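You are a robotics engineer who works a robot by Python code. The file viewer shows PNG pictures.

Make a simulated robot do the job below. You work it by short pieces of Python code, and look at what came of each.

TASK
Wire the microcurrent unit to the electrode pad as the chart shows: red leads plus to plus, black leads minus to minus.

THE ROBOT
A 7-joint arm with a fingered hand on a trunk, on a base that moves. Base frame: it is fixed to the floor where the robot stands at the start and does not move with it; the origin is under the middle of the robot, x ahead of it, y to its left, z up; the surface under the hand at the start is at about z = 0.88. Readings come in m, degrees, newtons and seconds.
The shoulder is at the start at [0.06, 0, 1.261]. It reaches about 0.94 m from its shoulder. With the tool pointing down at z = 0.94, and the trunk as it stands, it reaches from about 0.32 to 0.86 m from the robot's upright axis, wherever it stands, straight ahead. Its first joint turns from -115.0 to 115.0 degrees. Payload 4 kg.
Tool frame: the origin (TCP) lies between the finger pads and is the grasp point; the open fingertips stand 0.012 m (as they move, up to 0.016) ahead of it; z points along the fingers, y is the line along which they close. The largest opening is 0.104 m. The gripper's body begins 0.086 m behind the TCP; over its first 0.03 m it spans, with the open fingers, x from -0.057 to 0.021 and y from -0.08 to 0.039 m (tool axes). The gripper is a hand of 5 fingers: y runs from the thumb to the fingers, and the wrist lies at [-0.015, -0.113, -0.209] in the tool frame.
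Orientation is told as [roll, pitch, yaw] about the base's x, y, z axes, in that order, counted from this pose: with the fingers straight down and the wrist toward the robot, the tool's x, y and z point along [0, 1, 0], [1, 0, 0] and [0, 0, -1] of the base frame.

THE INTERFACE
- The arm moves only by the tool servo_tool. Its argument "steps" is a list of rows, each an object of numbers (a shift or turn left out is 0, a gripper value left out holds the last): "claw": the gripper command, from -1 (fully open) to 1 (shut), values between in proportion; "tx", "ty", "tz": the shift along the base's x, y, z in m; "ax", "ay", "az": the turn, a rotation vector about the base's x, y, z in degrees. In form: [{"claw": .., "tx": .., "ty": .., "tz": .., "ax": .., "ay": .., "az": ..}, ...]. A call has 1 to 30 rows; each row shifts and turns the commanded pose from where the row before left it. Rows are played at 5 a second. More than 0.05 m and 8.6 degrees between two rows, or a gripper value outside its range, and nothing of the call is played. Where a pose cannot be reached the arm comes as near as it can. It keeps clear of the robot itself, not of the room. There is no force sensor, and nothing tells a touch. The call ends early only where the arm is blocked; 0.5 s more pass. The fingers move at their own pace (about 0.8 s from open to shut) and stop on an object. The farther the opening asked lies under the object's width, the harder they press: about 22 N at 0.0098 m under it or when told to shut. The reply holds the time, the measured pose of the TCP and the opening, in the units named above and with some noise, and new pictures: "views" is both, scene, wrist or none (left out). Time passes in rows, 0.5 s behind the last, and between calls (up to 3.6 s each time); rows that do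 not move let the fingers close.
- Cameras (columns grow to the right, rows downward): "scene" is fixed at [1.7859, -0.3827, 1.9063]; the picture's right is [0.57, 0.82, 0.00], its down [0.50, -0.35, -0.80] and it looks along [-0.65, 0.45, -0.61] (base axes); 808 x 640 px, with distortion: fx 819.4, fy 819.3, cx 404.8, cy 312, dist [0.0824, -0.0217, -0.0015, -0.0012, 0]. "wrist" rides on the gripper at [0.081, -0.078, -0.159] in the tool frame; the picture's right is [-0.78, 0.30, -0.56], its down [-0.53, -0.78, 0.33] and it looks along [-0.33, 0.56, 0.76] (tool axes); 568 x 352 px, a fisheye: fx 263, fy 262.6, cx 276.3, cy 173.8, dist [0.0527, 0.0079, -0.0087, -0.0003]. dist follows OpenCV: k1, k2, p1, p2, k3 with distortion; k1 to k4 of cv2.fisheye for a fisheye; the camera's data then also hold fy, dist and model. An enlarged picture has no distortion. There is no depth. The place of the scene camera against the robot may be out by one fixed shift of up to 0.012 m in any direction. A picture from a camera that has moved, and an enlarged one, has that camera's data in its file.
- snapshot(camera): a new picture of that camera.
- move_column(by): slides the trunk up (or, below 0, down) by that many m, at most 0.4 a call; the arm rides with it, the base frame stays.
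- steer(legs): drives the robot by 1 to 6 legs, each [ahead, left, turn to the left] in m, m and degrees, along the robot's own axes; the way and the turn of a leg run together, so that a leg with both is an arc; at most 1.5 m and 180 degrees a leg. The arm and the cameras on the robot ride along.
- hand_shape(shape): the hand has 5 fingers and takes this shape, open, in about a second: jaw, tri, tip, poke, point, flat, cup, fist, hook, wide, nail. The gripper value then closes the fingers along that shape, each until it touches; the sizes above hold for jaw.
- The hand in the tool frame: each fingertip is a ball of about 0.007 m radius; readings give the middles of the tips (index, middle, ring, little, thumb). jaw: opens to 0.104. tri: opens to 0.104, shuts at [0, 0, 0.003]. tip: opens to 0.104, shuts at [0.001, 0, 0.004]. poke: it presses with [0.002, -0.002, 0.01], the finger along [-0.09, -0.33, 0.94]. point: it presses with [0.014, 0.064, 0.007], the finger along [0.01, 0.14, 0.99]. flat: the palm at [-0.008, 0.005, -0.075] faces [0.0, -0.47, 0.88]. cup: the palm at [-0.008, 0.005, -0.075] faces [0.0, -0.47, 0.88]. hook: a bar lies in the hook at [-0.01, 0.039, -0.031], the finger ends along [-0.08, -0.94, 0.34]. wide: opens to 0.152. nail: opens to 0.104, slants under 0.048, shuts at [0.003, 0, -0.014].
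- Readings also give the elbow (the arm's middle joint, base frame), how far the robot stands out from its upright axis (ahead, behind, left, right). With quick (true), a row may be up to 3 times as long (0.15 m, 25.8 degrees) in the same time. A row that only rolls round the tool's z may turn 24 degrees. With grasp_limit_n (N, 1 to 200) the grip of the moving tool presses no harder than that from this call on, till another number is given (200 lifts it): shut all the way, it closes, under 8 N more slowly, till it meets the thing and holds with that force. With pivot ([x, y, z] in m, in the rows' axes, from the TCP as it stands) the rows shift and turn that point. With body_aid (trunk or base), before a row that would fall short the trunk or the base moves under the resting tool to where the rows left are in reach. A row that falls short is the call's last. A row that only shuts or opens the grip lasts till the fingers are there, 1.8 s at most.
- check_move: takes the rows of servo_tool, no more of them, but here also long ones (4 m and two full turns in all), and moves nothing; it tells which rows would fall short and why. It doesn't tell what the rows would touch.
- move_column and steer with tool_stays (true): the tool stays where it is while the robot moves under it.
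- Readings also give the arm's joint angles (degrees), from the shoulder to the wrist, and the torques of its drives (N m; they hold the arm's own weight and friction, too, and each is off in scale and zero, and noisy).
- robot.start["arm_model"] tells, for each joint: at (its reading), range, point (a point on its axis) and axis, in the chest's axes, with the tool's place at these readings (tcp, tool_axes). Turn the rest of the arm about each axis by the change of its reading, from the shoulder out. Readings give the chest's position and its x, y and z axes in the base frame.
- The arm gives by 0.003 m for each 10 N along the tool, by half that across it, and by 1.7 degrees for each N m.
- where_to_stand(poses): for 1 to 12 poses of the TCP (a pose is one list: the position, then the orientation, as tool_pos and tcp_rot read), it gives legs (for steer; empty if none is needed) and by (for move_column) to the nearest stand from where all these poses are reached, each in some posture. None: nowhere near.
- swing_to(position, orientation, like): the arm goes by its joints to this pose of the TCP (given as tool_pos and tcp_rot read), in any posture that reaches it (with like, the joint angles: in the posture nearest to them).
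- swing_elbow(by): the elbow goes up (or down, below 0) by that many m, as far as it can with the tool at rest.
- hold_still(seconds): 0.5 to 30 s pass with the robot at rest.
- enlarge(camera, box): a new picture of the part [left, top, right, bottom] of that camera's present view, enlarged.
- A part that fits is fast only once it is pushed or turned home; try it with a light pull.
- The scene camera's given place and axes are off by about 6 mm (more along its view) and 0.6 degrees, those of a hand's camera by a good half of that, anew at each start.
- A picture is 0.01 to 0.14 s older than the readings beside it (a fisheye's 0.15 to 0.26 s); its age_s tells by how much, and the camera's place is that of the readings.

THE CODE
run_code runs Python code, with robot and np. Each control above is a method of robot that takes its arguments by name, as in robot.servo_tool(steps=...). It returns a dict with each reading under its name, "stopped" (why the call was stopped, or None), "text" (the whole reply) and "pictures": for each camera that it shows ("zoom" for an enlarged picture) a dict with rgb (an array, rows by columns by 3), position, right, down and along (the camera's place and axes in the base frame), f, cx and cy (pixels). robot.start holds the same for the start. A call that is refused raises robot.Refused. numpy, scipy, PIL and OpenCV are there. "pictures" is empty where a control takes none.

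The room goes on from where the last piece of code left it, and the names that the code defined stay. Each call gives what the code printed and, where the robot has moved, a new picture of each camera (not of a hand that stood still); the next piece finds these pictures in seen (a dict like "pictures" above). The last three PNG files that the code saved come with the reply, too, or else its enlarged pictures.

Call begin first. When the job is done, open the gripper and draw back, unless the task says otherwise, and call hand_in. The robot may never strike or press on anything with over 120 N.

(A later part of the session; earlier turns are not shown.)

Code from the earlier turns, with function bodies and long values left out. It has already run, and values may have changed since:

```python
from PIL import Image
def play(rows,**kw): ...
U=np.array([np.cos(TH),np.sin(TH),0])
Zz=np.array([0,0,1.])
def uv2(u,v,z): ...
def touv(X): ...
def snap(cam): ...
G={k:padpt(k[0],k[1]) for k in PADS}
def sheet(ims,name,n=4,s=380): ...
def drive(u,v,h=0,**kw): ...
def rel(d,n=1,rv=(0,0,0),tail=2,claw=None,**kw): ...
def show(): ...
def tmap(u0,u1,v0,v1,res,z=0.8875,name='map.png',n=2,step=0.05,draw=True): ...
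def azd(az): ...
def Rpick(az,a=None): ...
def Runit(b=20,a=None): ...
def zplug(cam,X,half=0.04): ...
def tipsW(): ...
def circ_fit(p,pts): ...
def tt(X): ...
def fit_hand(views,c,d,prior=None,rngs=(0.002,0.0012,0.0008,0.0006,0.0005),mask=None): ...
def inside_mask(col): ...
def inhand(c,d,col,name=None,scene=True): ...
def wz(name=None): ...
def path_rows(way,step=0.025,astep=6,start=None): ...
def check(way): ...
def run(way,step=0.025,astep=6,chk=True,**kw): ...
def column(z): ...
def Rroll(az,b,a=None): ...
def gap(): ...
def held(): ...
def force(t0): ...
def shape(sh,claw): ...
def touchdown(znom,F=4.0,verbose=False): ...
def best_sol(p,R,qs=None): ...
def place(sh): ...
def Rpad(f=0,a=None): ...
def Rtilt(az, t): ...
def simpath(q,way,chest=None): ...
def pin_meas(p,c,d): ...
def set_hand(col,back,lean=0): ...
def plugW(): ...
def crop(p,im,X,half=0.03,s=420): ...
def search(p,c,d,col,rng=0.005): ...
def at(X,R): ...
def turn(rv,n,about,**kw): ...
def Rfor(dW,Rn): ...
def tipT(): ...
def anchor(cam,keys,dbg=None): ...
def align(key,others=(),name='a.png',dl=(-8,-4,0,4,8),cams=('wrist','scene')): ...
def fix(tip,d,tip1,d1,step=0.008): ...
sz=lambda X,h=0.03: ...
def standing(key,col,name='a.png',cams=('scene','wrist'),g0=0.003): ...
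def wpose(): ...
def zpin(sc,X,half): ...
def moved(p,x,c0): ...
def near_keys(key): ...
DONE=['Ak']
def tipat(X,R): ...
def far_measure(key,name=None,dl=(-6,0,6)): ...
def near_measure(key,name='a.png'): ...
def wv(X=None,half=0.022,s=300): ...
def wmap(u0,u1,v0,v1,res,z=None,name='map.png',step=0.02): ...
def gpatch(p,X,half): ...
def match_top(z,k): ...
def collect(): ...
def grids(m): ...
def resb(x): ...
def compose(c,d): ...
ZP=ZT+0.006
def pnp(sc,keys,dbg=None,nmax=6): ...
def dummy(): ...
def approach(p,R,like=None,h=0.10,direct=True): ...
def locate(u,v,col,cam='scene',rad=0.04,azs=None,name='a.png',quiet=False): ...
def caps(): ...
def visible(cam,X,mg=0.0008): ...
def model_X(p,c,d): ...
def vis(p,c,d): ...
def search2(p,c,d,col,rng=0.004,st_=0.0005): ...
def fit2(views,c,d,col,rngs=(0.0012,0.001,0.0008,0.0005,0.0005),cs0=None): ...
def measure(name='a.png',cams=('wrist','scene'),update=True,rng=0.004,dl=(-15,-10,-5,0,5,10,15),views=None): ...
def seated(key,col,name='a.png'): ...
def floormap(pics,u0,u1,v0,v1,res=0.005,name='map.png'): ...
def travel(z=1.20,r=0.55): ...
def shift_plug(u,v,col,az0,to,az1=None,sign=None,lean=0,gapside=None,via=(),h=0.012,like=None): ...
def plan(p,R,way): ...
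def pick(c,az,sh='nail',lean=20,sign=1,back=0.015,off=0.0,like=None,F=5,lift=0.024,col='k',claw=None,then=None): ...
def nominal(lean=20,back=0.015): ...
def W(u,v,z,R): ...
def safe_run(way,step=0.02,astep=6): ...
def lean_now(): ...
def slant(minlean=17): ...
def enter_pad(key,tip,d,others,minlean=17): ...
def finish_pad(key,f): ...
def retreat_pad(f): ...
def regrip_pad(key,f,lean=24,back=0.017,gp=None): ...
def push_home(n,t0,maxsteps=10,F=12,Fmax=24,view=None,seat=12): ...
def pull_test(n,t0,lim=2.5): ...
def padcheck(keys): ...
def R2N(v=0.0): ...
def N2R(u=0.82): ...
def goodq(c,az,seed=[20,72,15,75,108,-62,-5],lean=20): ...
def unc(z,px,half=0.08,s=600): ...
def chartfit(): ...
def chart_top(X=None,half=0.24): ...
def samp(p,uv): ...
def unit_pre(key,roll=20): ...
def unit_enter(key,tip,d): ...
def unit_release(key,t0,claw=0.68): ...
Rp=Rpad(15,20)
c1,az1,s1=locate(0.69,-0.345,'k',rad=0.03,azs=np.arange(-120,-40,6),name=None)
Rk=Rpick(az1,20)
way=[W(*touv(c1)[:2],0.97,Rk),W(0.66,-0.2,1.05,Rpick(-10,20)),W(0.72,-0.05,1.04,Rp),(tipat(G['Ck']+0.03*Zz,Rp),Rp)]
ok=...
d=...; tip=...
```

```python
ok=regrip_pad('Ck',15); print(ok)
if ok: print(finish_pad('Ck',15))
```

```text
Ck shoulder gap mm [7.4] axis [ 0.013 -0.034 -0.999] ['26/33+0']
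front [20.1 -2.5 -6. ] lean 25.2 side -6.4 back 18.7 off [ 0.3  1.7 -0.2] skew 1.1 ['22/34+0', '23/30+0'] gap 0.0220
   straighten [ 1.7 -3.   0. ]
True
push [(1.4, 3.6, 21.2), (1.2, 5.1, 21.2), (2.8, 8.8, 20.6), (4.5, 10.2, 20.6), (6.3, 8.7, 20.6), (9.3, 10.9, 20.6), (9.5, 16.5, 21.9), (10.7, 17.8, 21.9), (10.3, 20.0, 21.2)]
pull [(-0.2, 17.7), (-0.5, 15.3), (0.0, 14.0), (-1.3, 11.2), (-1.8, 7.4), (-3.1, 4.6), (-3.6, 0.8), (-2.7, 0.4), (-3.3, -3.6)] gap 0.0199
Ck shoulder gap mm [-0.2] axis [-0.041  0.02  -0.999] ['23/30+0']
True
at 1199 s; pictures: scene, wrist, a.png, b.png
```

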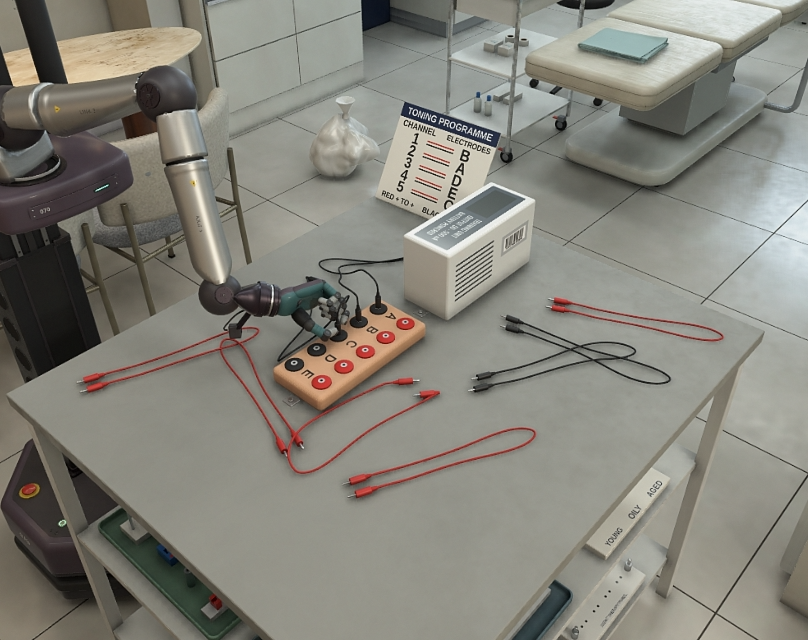

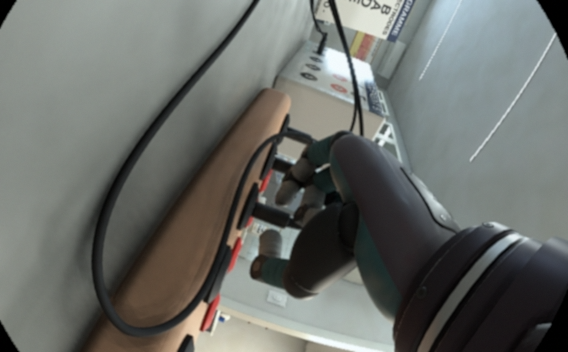

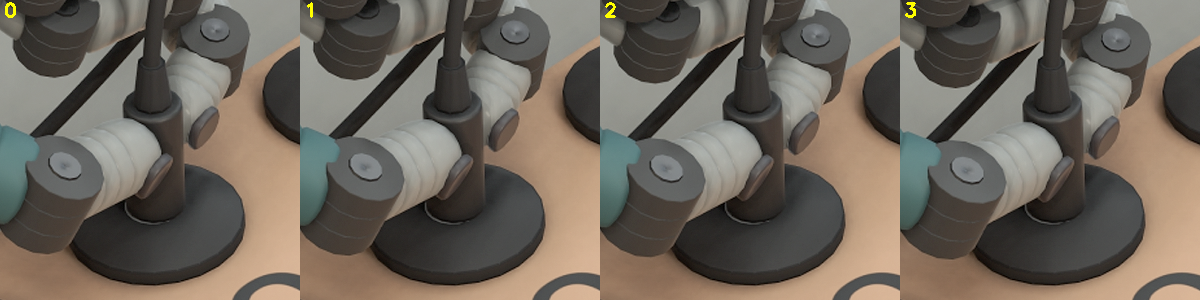

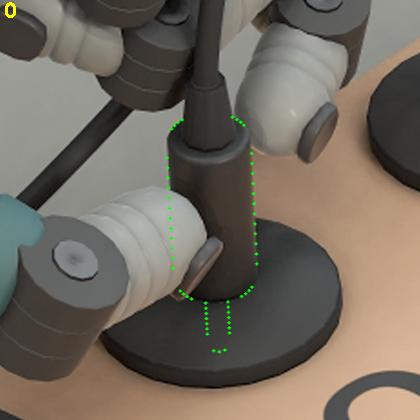

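```python
rel(-0.03*azd(15)+0.012*Zz,4); play([{'claw':0.3},{},{}]); ims=[sz(G['Ck']+0.04*Zz-0.03*U,0.08)]
rel(-0.04*azd(15)+0.01*Zz,4); ims.append(sz(G['Ck']+0.04*Zz-0.05*U,0.08))
sheet(ims,'a.png',n=2,s=450)
```

```text
at 1203 s; pictures: scene, wrist, a.png
```

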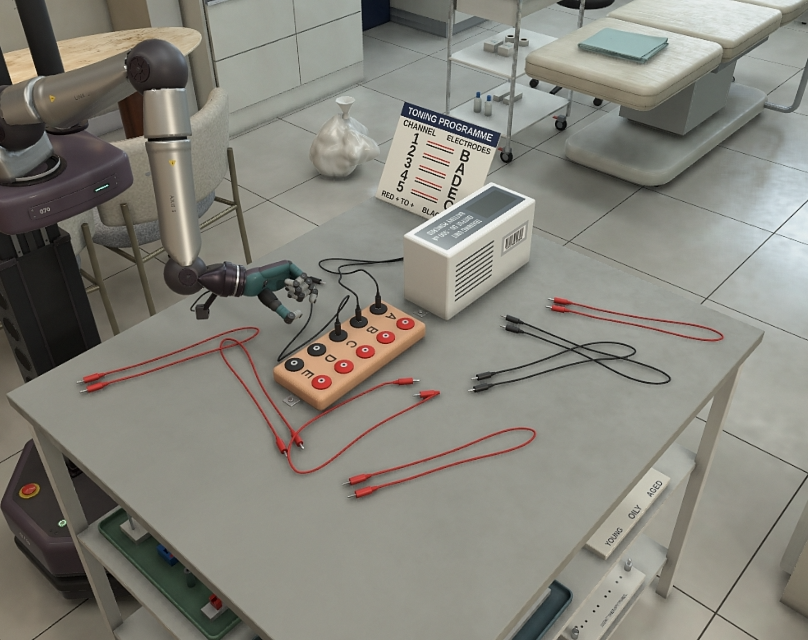

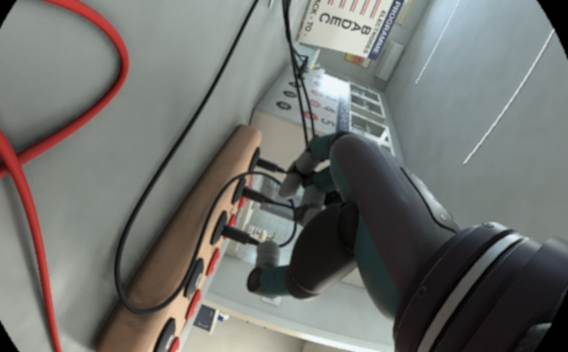

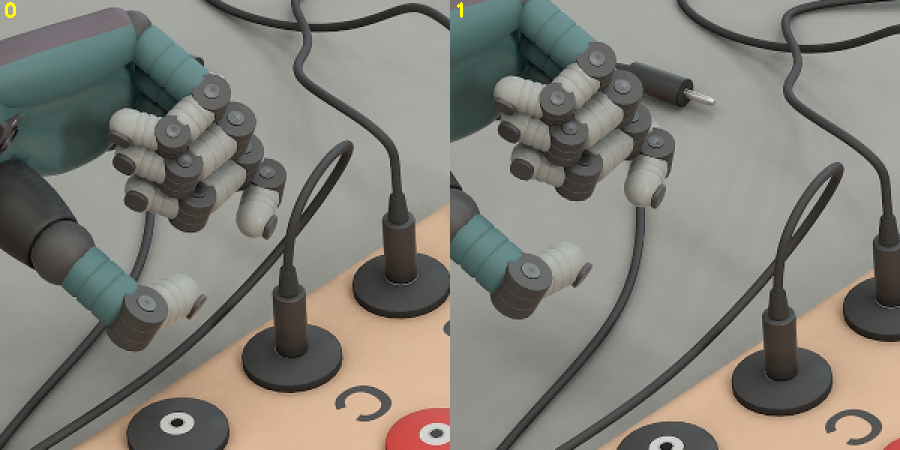

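```python
DONE.append('Ck')
rel(-0.02*azd(15)+0.14*Zz,5); play([{'claw':0.6},{}])
padcheck(['Ak','Bk','Ck'])
travel(r=0.45); drive(0.095,0.1,0)
c,az,sc=locate(0.598,0.076,'k',rad=0.03,azs=np.arange(-30,120,6))
```

```text
Ak shoulder gap mm [0.3] axis [-0.028  0.028 -0.999] ['38/40+0']
Bk shoulder gap mm [0.3] axis [-0.022  0.022 -1.   ] ['37/40+0']
Ck shoulder gap mm [-0.1] axis [-0.034  0.022 -0.999] ['38/40+0']
t 1210.6 uvz [ 0.5376 -0.1982  1.1999] rot [0.0, 0.1, 13.1] open 0.0221 q [-1.6, -3.7, -4.0, 126.0, 3.4, 20.7, -5.2]
base [ 0.101  0.103 -0.9  ] out [0.508, 0.276, 0.276, 0.276]
scene plug mid [0.6129 0.0951] az -37.2 score 0.41 err 0.03
at 1213 s; pictures: scene, wrist, c.png, a.png
```

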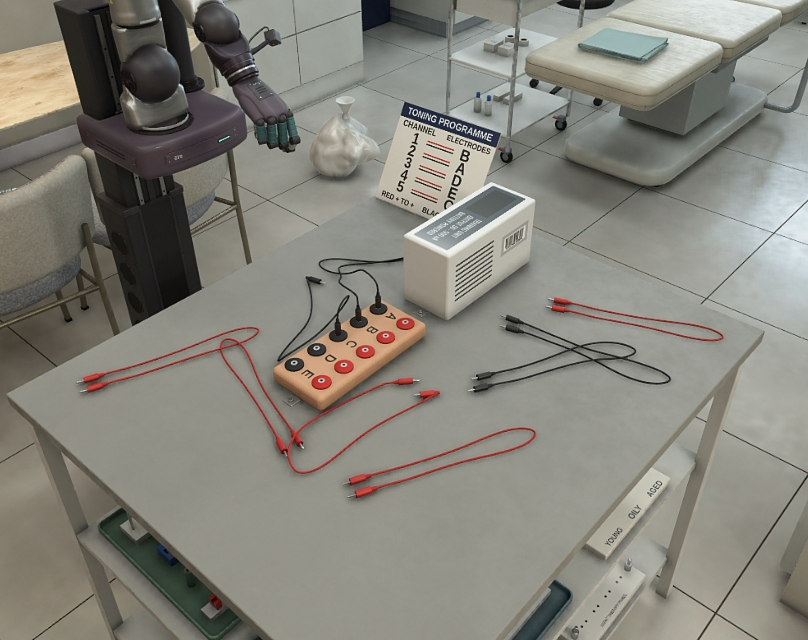

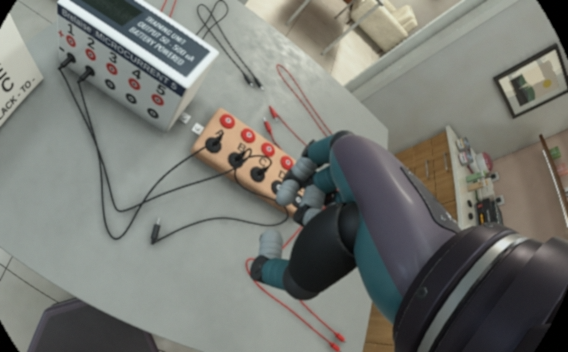

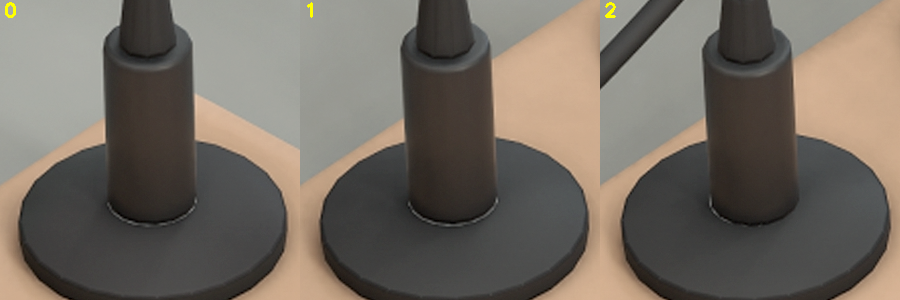

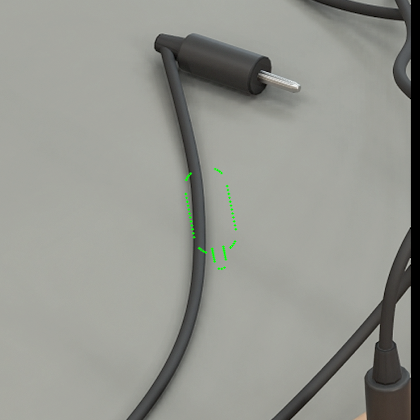

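```python
c,az,sc=locate(0.578,0.14,'k',rad=0.02,azs=np.arange(-10,70,6),name=None)
tmap(0.45,0.80,-0.1,0.35,0.0005,n=2,step=0.02)
```

```text
scene plug mid [0.564  0.1476] az 11.6 score 1.24 err 0.16
at 1213 s; pictures: map.png
```

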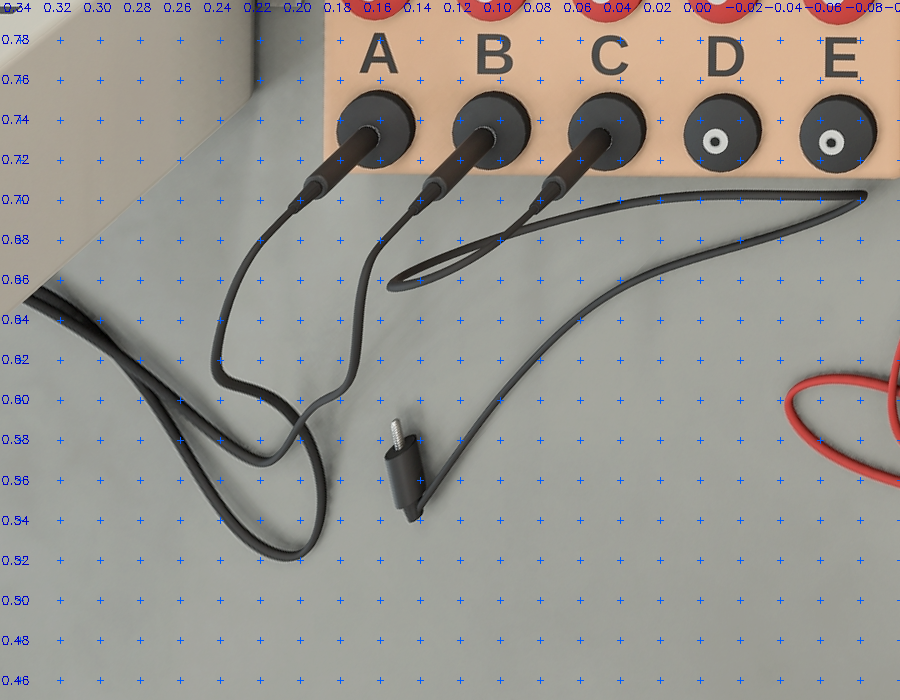

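```python
shift_plug(0.564,0.1476,'k',11,(0.525,0.11),az1=85,sign=1,via=[(0.54,0.11),(0.525,0.085)],like=goodq(c,az,seed=[-10,55,10,115,80,-45,15],lean=0))
c,az,sc=locate(0.525,0.11,'k',rad=0.025,azs=np.arange(30,140,6))
```

```text
q [-10.  62.  16. 105. 105. -53. -16.] 0.0 1.41
scene plug mid [0.564  0.1476] az 11.5 score 1.30 err 0.18
t 1217.3 uvz [0.5634 0.1485 1.1797] rot [-0.2, -0.2, -65.1] open 0.0221 q [9.7, 21.5, 40.5, 106.2, 129.9, -78.3, -51.9]
t 1218.9 uvz [0.5622 0.1485 0.9912] rot [0.3, 0.1, -65.1] open 0.0221 q [1.0, 46.0, 30.3, 110.9, 110.8, -64.5, -26.3]
t 1223.4 uvz [0.5408 0.1431 0.9345] rot [0.2, 0.1, -65.1] open 0.0185 q [-1.6, 53.3, 26.4, 113.0, 104.0, -60.4, -16.7]
scene plug mid [0.564  0.1476] az 11.6 score 1.30 err 0.15
wrist plug mid [0.564  0.1476] az 12.4 score 1.21 err 0.09
t 1225.0 uvz [0.5644 0.1462 0.9056] rot [-0.5, -0.2, -64.4] open 0.0185 q [-2.8, 59.0, 24.8, 106.8, 102.4, -60.4, -18.2]
touch [(0.8932, np.float64(-0.3)), (0.8932, np.float64(3.4)), (0.8935, np.float64(3.7)), (0.8933, np.float64(7.4))]
gap 0.021 0.0223 open 0.0002
t 1236.3 uvz [0.526  0.1093 0.9034] rot [0.3, 0.2, 8.5] open 0.0002 q [13.7, 53.3, 14.3, 132.2, 12.2, -42.6, -16.5]
held True
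scene plug mid [0.5181 0.1136] az 49.3 score 1.22 err 0.09
at 1241 s; pictures: scene, wrist, w.png, a.png
```

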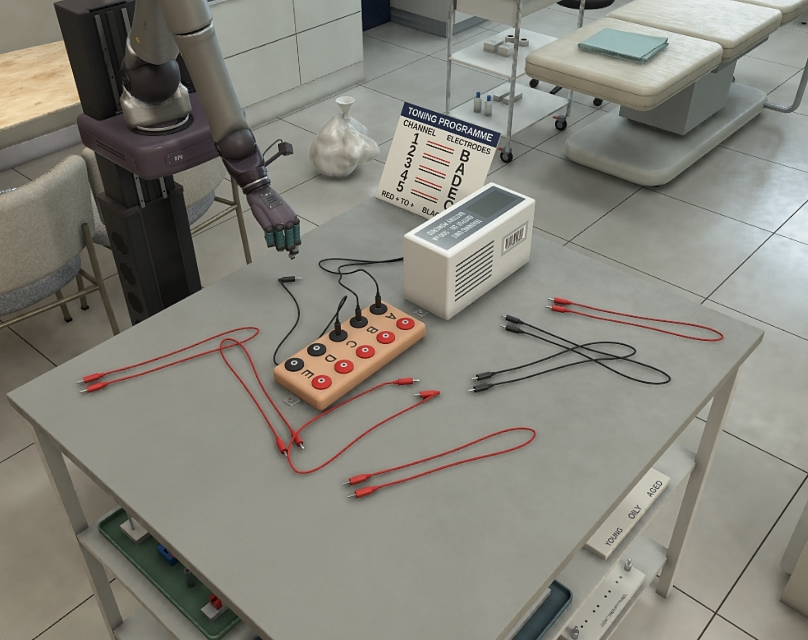

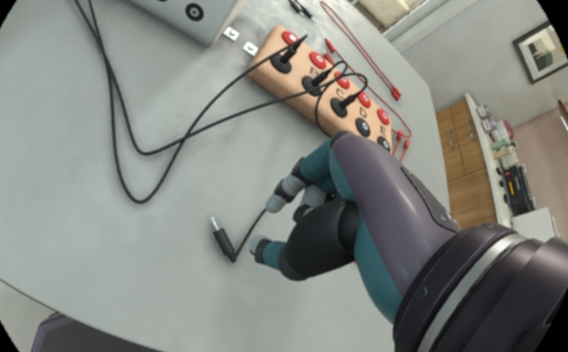

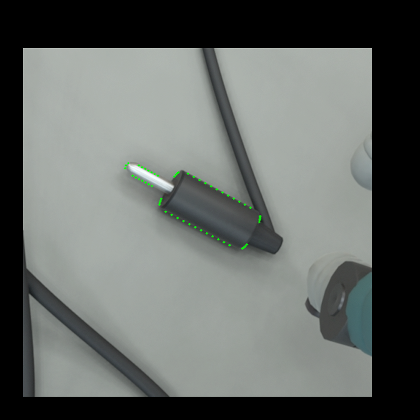

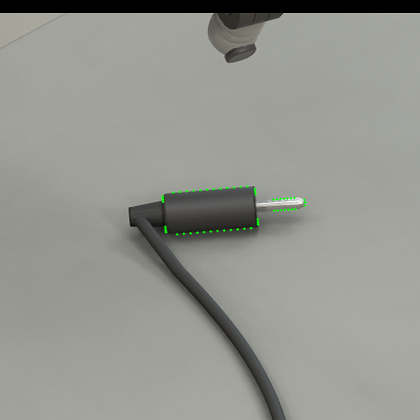

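```python
ok=pick(c,az,back=0.013,like=goodq(c,az,seed=[-10,55,10,120,60,-45,15]))
Ru=Runit(20,20)
if ok: ok=safe_run([W(0.53,0.12,0.99,Rpick(az,20)),W(0.56,0.2,1.0,Rpick(10,20)),(tipat(uv2(0.625,0.28,0.96),Ru),Ru)])
if ok: tip,d=far_measure('5k','a.png',dl=(-20,-15,-10,-5,0,5,10)); print(touv(tip),touv(d))
```

```text
q [ -6.  64.  -0. 132.  17. -57.  38.] 0.0 1.4
t 1249.4 uvz [0.5189 0.1152 1.181 ] rot [20.1, 0.0, -27.3] open 0.0193 q [-33.2, -9.5, -24.6, 138.2, 118.7, -21.6, -73.3]
t 1251.3 uvz [0.5207 0.1167 0.9711] rot [19.9, -0.1, -27.2] open 0.0193 q [-8.1, 40.9, -1.0, 140.8, 21.6, -42.8, 32.7]
t 1256.0 uvz [0.5039 0.0948 0.9203] rot [20.1, 0.3, -27.2] open 0.0217 q [-2.2, 54.6, -1.1, 139.4, 12.5, -54.6, 37.5]
scene plug mid [0.5182 0.1134] az 49.2 score 1.25 err 0.05
wrist plug mid [0.5177 0.1147] az 49.0 score 1.19 err 0.07
t 1257.5 uvz [0.5169 0.1144 0.8878] rot [20.1, 0.3, -27.2] open 0.0217 q [-5.4, 61.1, 0.9, 133.9, 17.2, -55.8, 37.3]
touch [(0.8753, np.float64(-0.2)), (0.874, np.float64(1.2)), (0.8738, np.float64(3.7)), (0.8739, np.float64(8.5))]
gap 0.025 0.0232 open 0.0059
t 1270.9 uvz [0.6021 0.279  0.9449] rot [19.7, 19.8, -76.9] open 0.006 q [-24.0, 49.1, 10.4, 105.3, 119.9, -37.3, 2.2]
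front [14.1 -3.7 -7.2] lean 19.7 side 2.8 back 12.6 off [-0.7 -1.   2.1] skew 0.2 ['21/28+7', '24/29+7'] gap 0.0230
   pnp 5k 5r 4k 4r 3k 3r rot [0.03 0.03 0.04] shift [-0.2 -0.3 -0.3] res 0.04
   dist 188.4 skew 0.1 front [14.3 -3.9 -7.5]
[0.6267 0.2775 0.9569] [ 0.9985 -0.0529 -0.0158]
at 1271 s; pictures: scene, wrist, w.png, a.png
```

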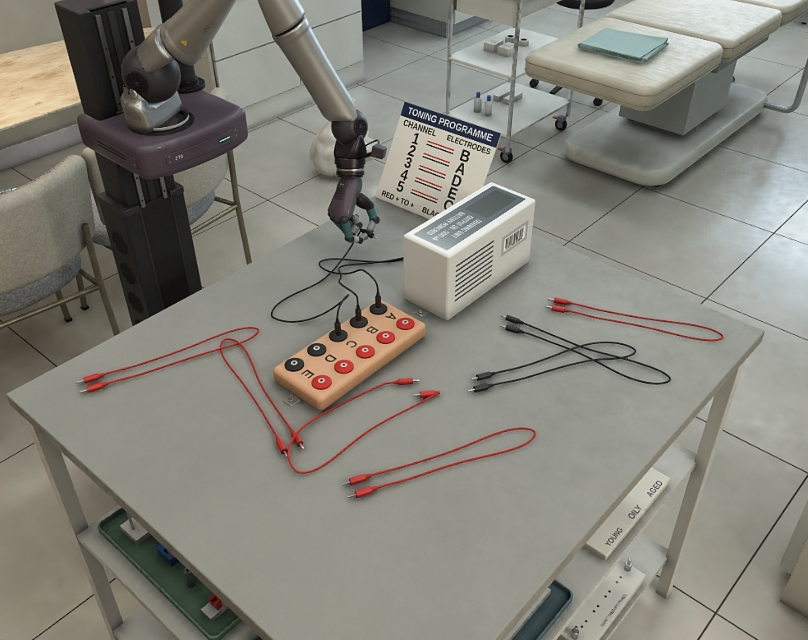

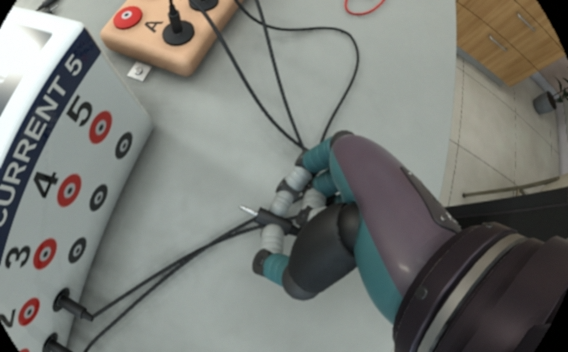

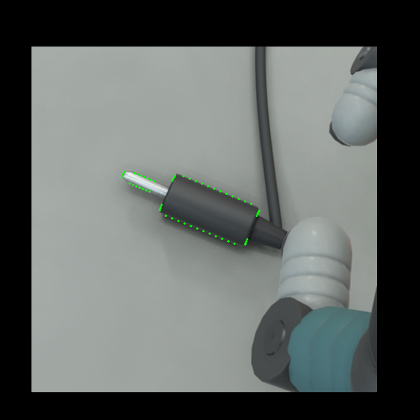

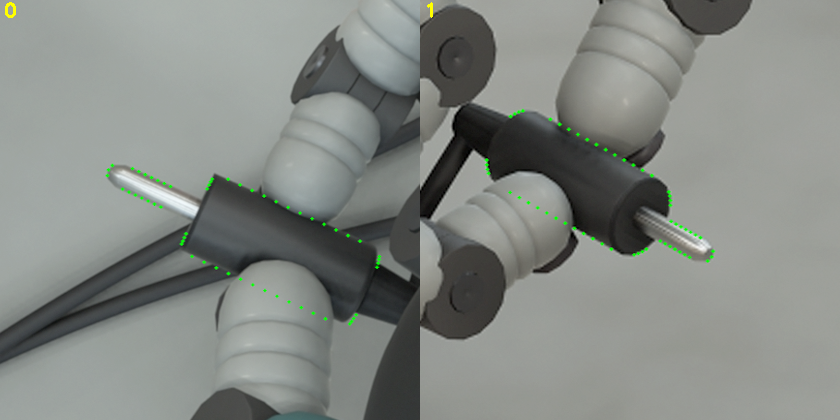

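```python
tip,d=unit_pre('5k',roll=12)
t0=unit_enter('5k',tip,d)
```

```text
t 1274.3 uvz [0.6818 0.2667 0.9096] rot [22.0, 11.9, -73.6] open 0.006 q [-24.3, 61.0, 7.1, 88.7, 117.4, -43.2, -4.7]
   pnp 5k 5r 4k 4r 3k 3r rot [0.01 0.08 0.08] shift [-1.   0.9 -0.1] res 0.02
   tip-socket uvz mm [-37.8   1.6   0.1] axis [1.    0.004 0.027] ['24/27+7'] gap 0.0230
   pnp 5k 5r 4k 4r 3k rot [0.06 0.12 0.12] shift [-1.8 -0.   0.8] res 0.02
   tip-socket uvz mm [-21.9   0.    1.6] axis [ 1.    -0.007  0.028] ['25/32+6'] gap 0.0230
   pnp 5k 5r 4r rot [0.02 0.04 0.03] shift [-2.1 -0.1  0.5] res 0.02
   tip-socket uvz mm [-13.9  -0.8  -1.3] axis [ 0.999 -0.016  0.031] ['29/32+4'] gap 0.0230
[(-1.5, [0.0, 0.5, -1.0], 23.0), (0.0, [0.0, 0.2, -1.0], 23.0), (1.5, [-0.4, 0.3, -0.9], 23.0), (3.0, [-1.2, 0.1, -1.0], 23.0), (4.5, [-2.5, 0.1, -0.7], 21.7), (6.0, [-2.4, -0.0, -1.0], 21.7), (7.5, [-2.6, -0.2, -1.1], 21.7)]
at 1282 s; pictures: scene, wrist, a.png
```

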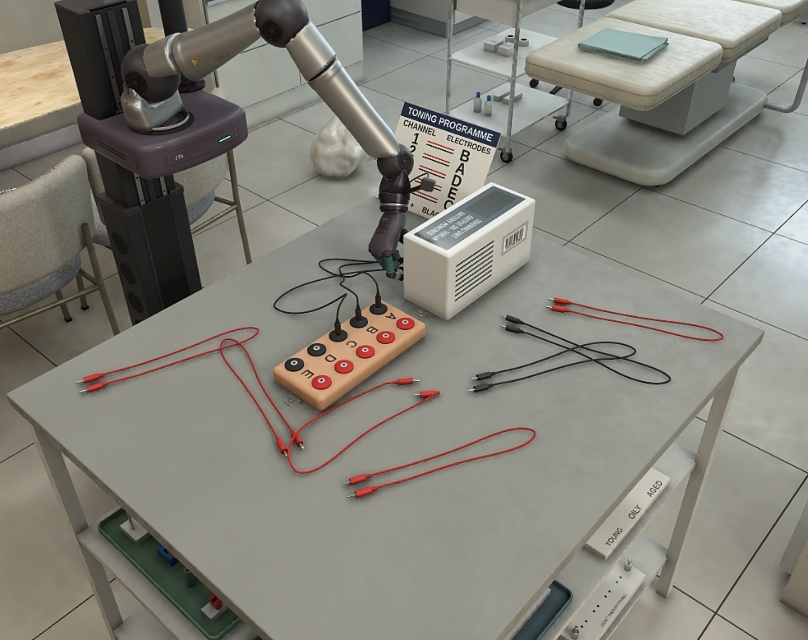

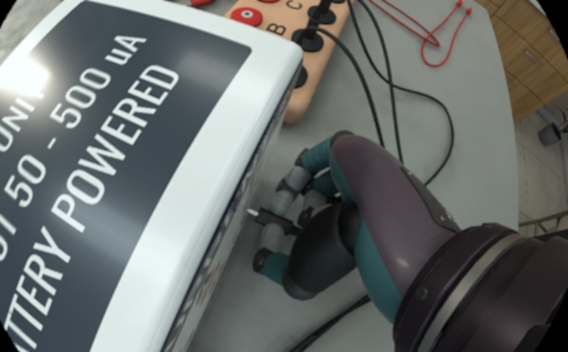

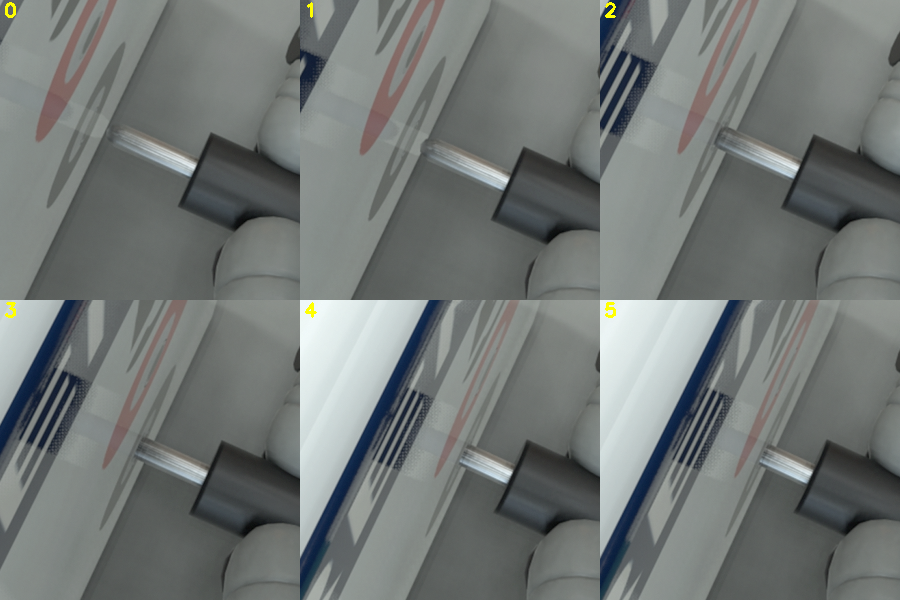

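```python
def unit_finish(key,t0,claw=0.66):
    ok,ims=push_home(U,t0,maxsteps=9,view=lambda:wv(),seat=13.5); sheet(ims[-6:],'b.png',n=3,s=300); f=touv(force(t0)); print(f.round(1))
    if not held() or -f[0]<12: print('not finished'); return False
    okp,g=unit_release(key,t0,claw)
    if okp and g<1.1 and key not in DONE: DONE.append(key)
    return okp,g
print(unit_finish('5k',t0),DONE)
```

```text
push [(-0.4, 5.3, 19.9), (1.9, 9.4, 20.9), (3.1, 10.2, 20.1), (3.9, 11.6, 20.1), (7.8, 8.0, 20.1), 'snap', (7.8, 10.1, 20.1), (8.0, 13.1, 20.2), (9.2, 14.8, 20.2)]
[-14.8  -1.9   2.8]
pull [(0.0, 11.5), (-0.1, 8.9), (-0.7, 7.0), (-1.4, 3.9), (-1.7, 1.4), (-3.4, -2.1), (-3.5, -2.5)] gap 0.021
   pnp 5r 4k 4r 3k 3r rot [ 0.02  0.12 -0.01] shift [-1.7  0.5  0.6] res 0.03
5k shoulder gap 0.4 mm miss 0.2 ['31/40+0']
(np.True_, 0.3853564167428957) ['Ak', '2k', 'Bk', '1k', 'Ck', '5k']
at 1296 s; pictures: scene, wrist, b.png, a.png
```

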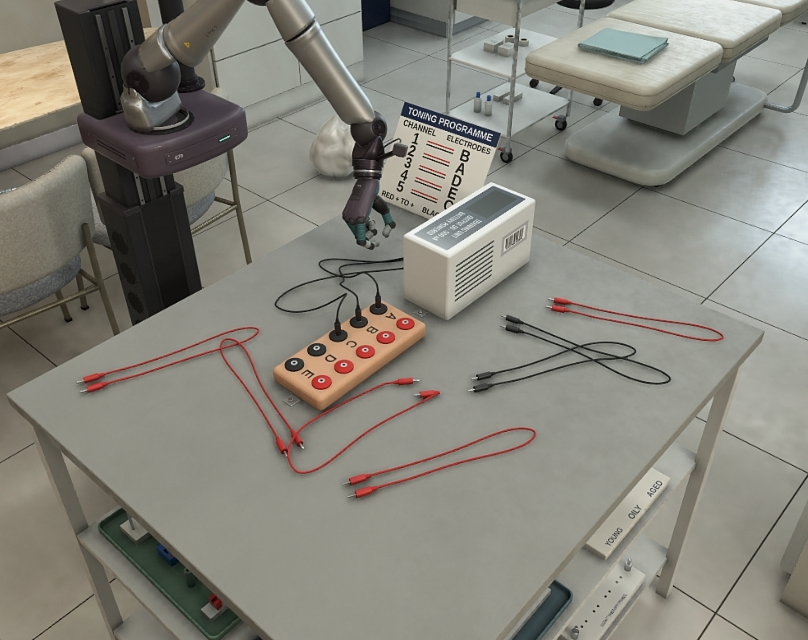

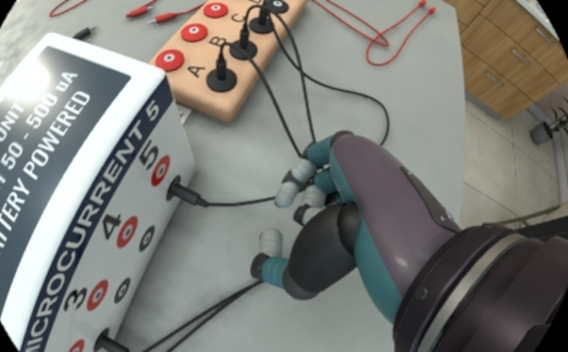

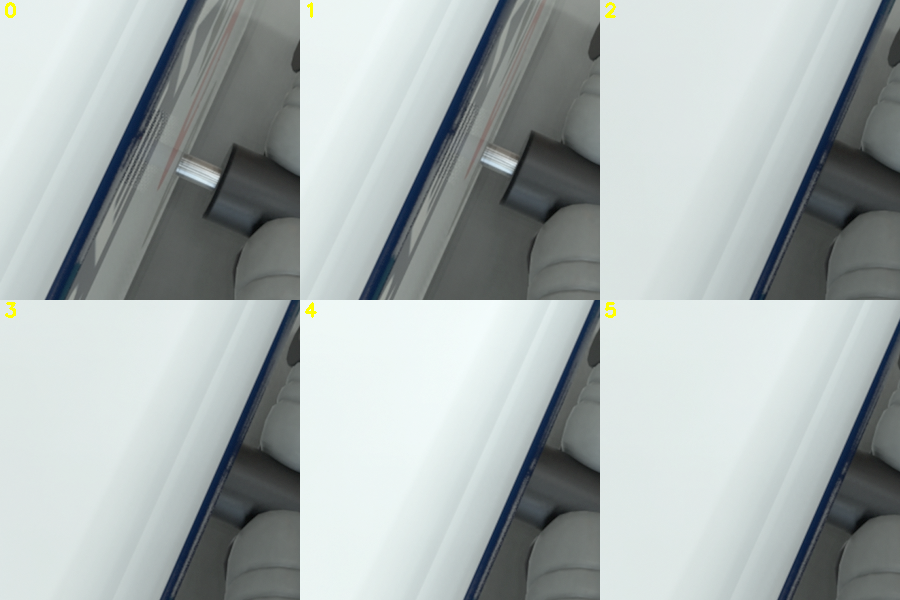

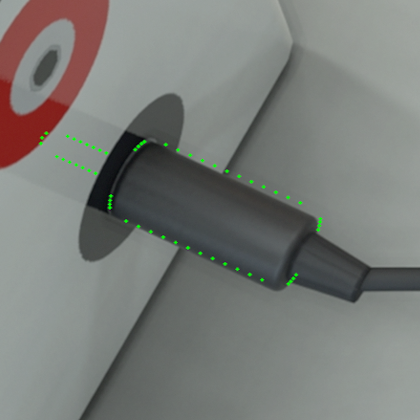

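```python
rel(0.12*Zz-0.03*U,4)
N2R(0.82); drive(0.82,-0.82,90); drive(1.62,-0.83,90)
w=snap('wrist'); Image.fromarray(w['rgb']).save('a.png')
```

```text
t 1303.0 uvz [0.6506 0.0931 1.2007] rot [0.1, 0.1, 12.6] open 0.0182 q [1.1, 12.6, -1.6, 108.3, 5.1, 22.3, -6.5]
base [ 0.062 -0.786 89.6  ] out [0.61, 0.276, 0.276, 0.276]
base [ 0.821 -0.785 89.7  ] out [0.61, 0.276, 0.276, 0.276]
base [ 0.814 -0.762 90.   ] out [0.611, 0.276, 0.276, 0.276]
base [ 0.824 -0.82  89.9  ] out [0.611, 0.276, 0.276, 0.276]
base [ 1.619 -0.823 90.5  ] out [0.61, 0.276, 0.276, 0.276]
at 1323 s; pictures: scene, wrist, a.png
```

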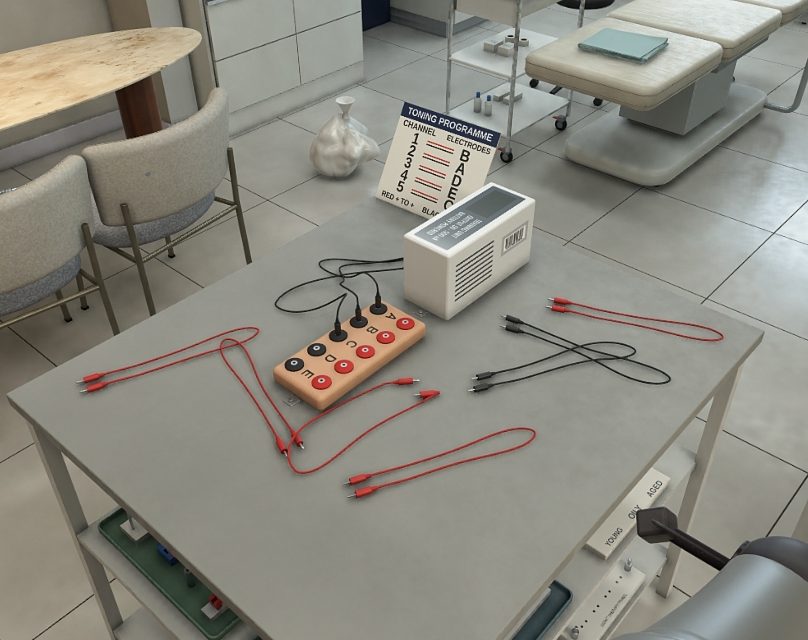

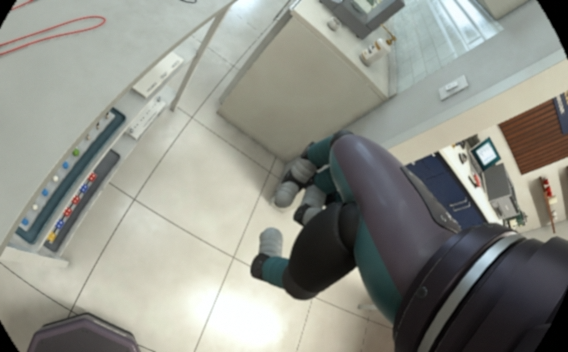

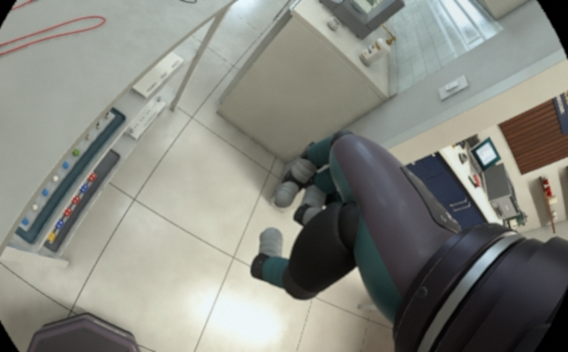

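```python
w=snap('wrist'); print(w.keys())
def fproj(p,P):
    X=P-p['position']; Xc=np.stack([X@p['right'],X@p['down'],X@p['along']],1); r=np.hypot(Xc[:,0],Xc[:,1]); th=np.arctan2(r,Xc[:,2])
    k=[0.0527,0.0079,-0.0087,-0.0003]; td=th*(1+k[0]*th**2+k[1]*th**4+k[2]*th**6+k[3]*th**8)
    return np.stack([263*td*Xc[:,0]/r+276.3,262.6*td*Xc[:,1]/r+173.8],1)
floormap([w],1.0,2.6,-1.0,1.2,res=0.003)
```

```text
dict_keys(['position', 'right', 'down', 'along', 'f', 'cx', 'cy', 'fy', 'dist', 'model', 'age_s', 'rgb'])
at 1323 s; pictures: map.png
```

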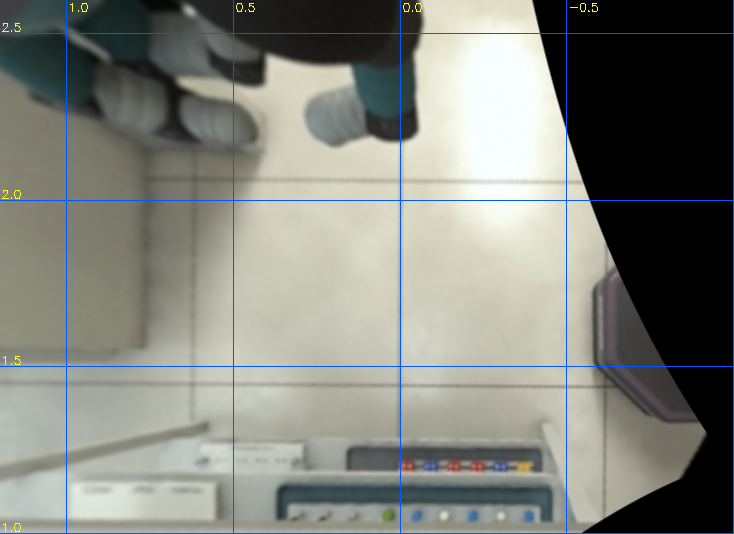

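```python
drive(1.70,-0.83,180); drive(1.70,0.15,180); drive(1.67,0.15,180); show()
tmap(0.86,1.36,-0.46,0.62,0.0009,n=3)
```

```text
base [   1.702   -0.833 -179.3  ] out [0.61, 0.276, 0.276, 0.276]
base [   1.692    0.144 -179.1  ] out [0.61, 0.276, 0.276, 0.276]
base [   1.673    0.149 -178.9  ] out [0.611, 0.276, 0.276, 0.276]
t 1333.9 uvz [1.1229 0.1384 1.1997] rot [0.1, 0.2, -165.5] open 0.0182 q [1.0, 12.6, -1.6, 108.3, 5.1, 22.2, -6.5]
at 1334 s; pictures: scene, wrist, map.png
```

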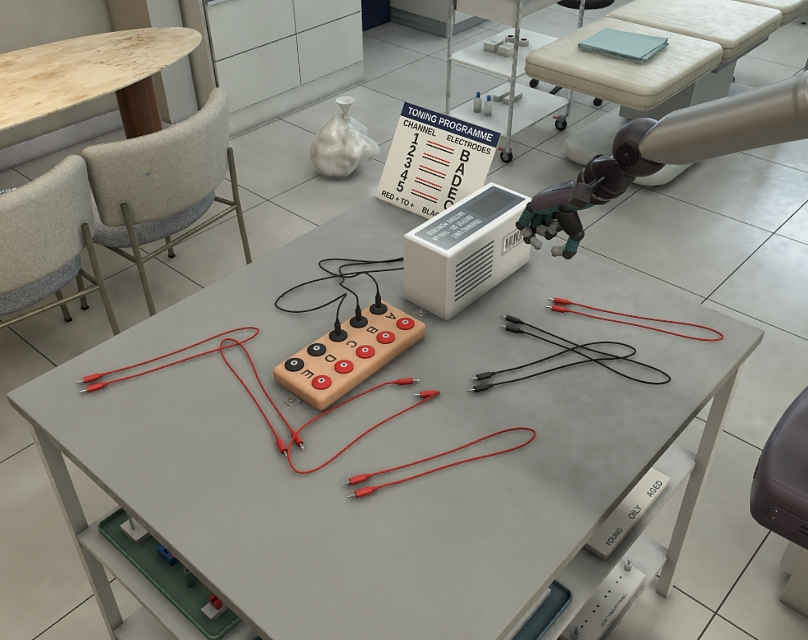

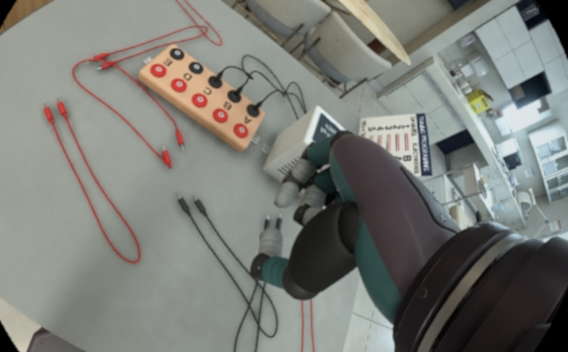

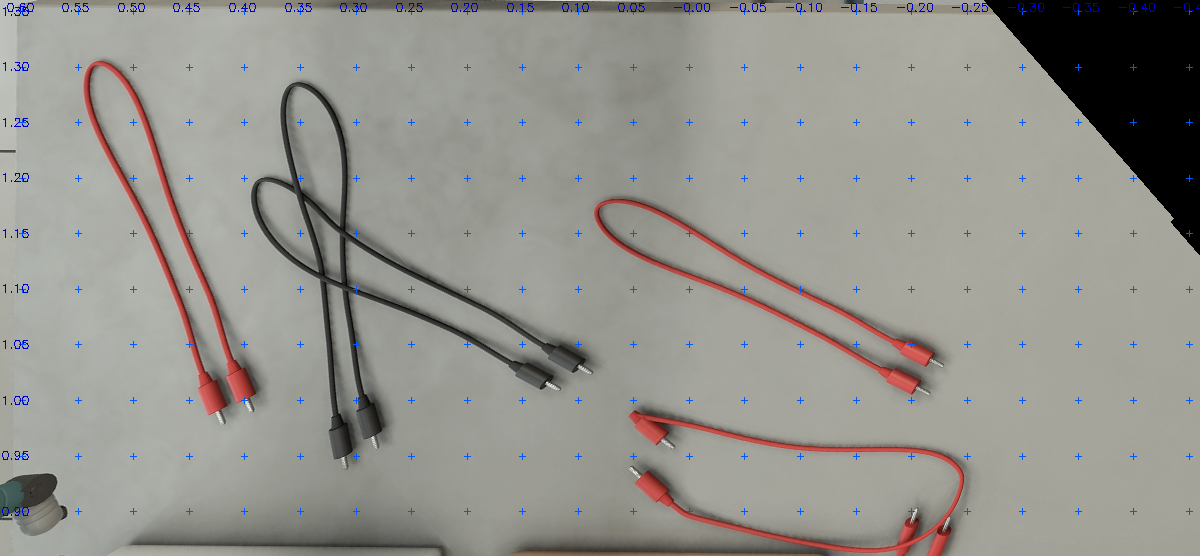

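```python
drive(1.67,0.0,180)
ok=shift_plug(1.038,0.11,'k',-115,(1.09,-0.35),az1=-105,via=[(1.03,0.05),(1.08,-0.2)],gapside=155,h=0.016)
print(ok); tmap(0.86,1.36,-0.46,0.62,0.0012,n=2)
```

```text
base [   1.672    0.001 -179.9  ] out [0.61, 0.276, 0.276, 0.276]
scene plug mid [1.0416 0.1088] az -109.5 score 1.15 err 0.07
plan 25 [  5.  62.  -8.  92.   7. -10.   6.] [  3.  48. -10.  96.   7.  -1.   5.] 56 0.0 1.45
plan 24 [ 21.  63.  14.  92.  48. -18. -50.] [  5.  48.  -7.  96.  67.  -2. -56.] 56 0.0 1.45
t 1338.2 uvz [1.0418 0.1096 1.1811] rot [0.0, -0.1, 174.2] open 0.0182 q [0.6, 27.1, -13.1, 92.7, 1.5, 24.0, 7.8]
t 1339.9 uvz [1.042  0.1074 0.9891] rot [0.0, 0.3, 173.7] open 0.0182 q [2.3, 48.2, -10.4, 97.0, 3.9, -1.0, 9.1]
t 1344.2 uvz [1.0496 0.134  0.9333] rot [0.0, 0.1, 174.3] open 0.0204 q [9.1, 55.3, -5.9, 95.3, 1.1, -7.2, 7.3]
scene plug mid [1.0393 0.1083] az -127.1 score 1.17 err 0.08
wrist plug mid [1.0374 0.1087] az -119.7 score 1.13 err 0.11
t 1345.9 uvz [1.0409 0.1065 0.9069] rot [-0.2, -0.5, 156.4] open 0.0204 q [-14.9, 64.4, -28.1, 91.7, 23.5, -1.5, 21.8]
touch [(0.894, np.float64(-2.2)), (0.8935, np.float64(-0.7)), (0.8923, np.float64(-0.2)), (0.8923, np.float64(2.1)), (0.8924, np.float64(3.8)), (0.8922, np.float64(7.3))]
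gap 0.0214 0.0205 open 0.0017
t 1360.9 uvz [ 1.0913 -0.3494  0.9072] rot [0.3, 0.1, 178.2] open 0.0028 q [-71.5, 81.0, -53.0, 74.0, 38.1, 26.2, 45.6]
held True
True
at 1365 s; pictures: scene, wrist, w.png, map.png
```

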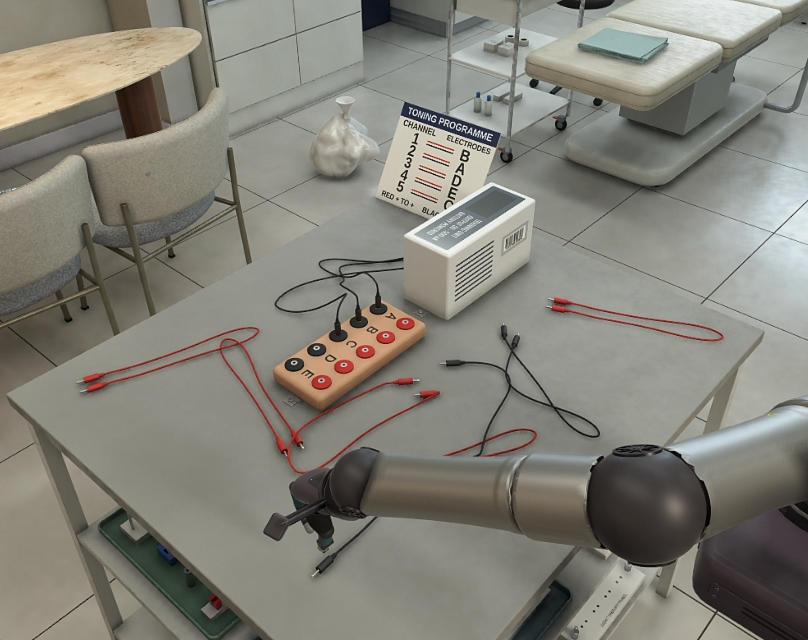

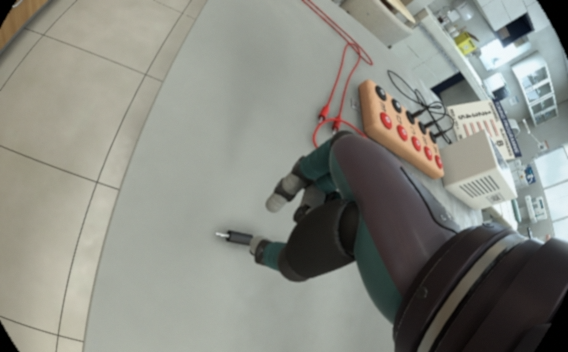

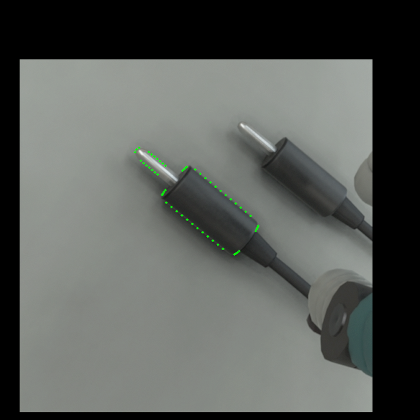

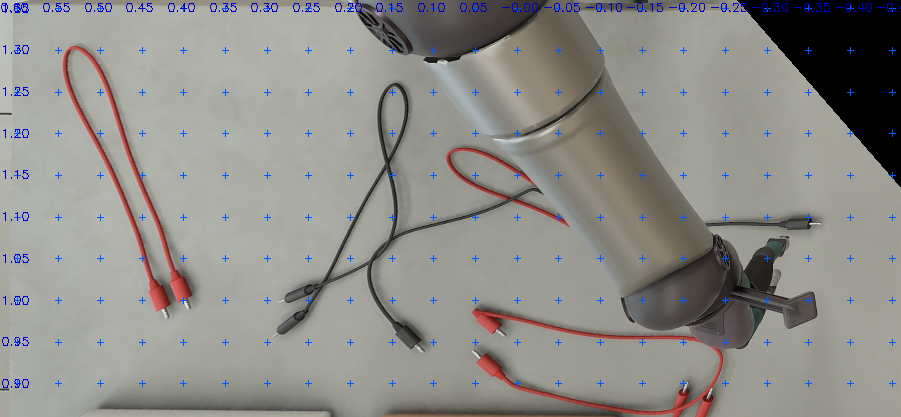

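```python
travel(r=0.45)
tmap(0.86,1.36,-0.46,0.62,0.0009,n=3)
Image.fromarray(zplug('scene',uv2(1.05,0.2,ZP),0.13)['rgb']).save('a.png')
```

```text
t 1370.7 uvz [1.2223 0.0009 1.2015] rot [0.1, 0.0, -166.4] open 0.0223 q [2.9, -3.5, -0.2, 125.8, 5.8, 20.8, -7.9]
at 1371 s; pictures: scene, wrist, map.png, a.png
```

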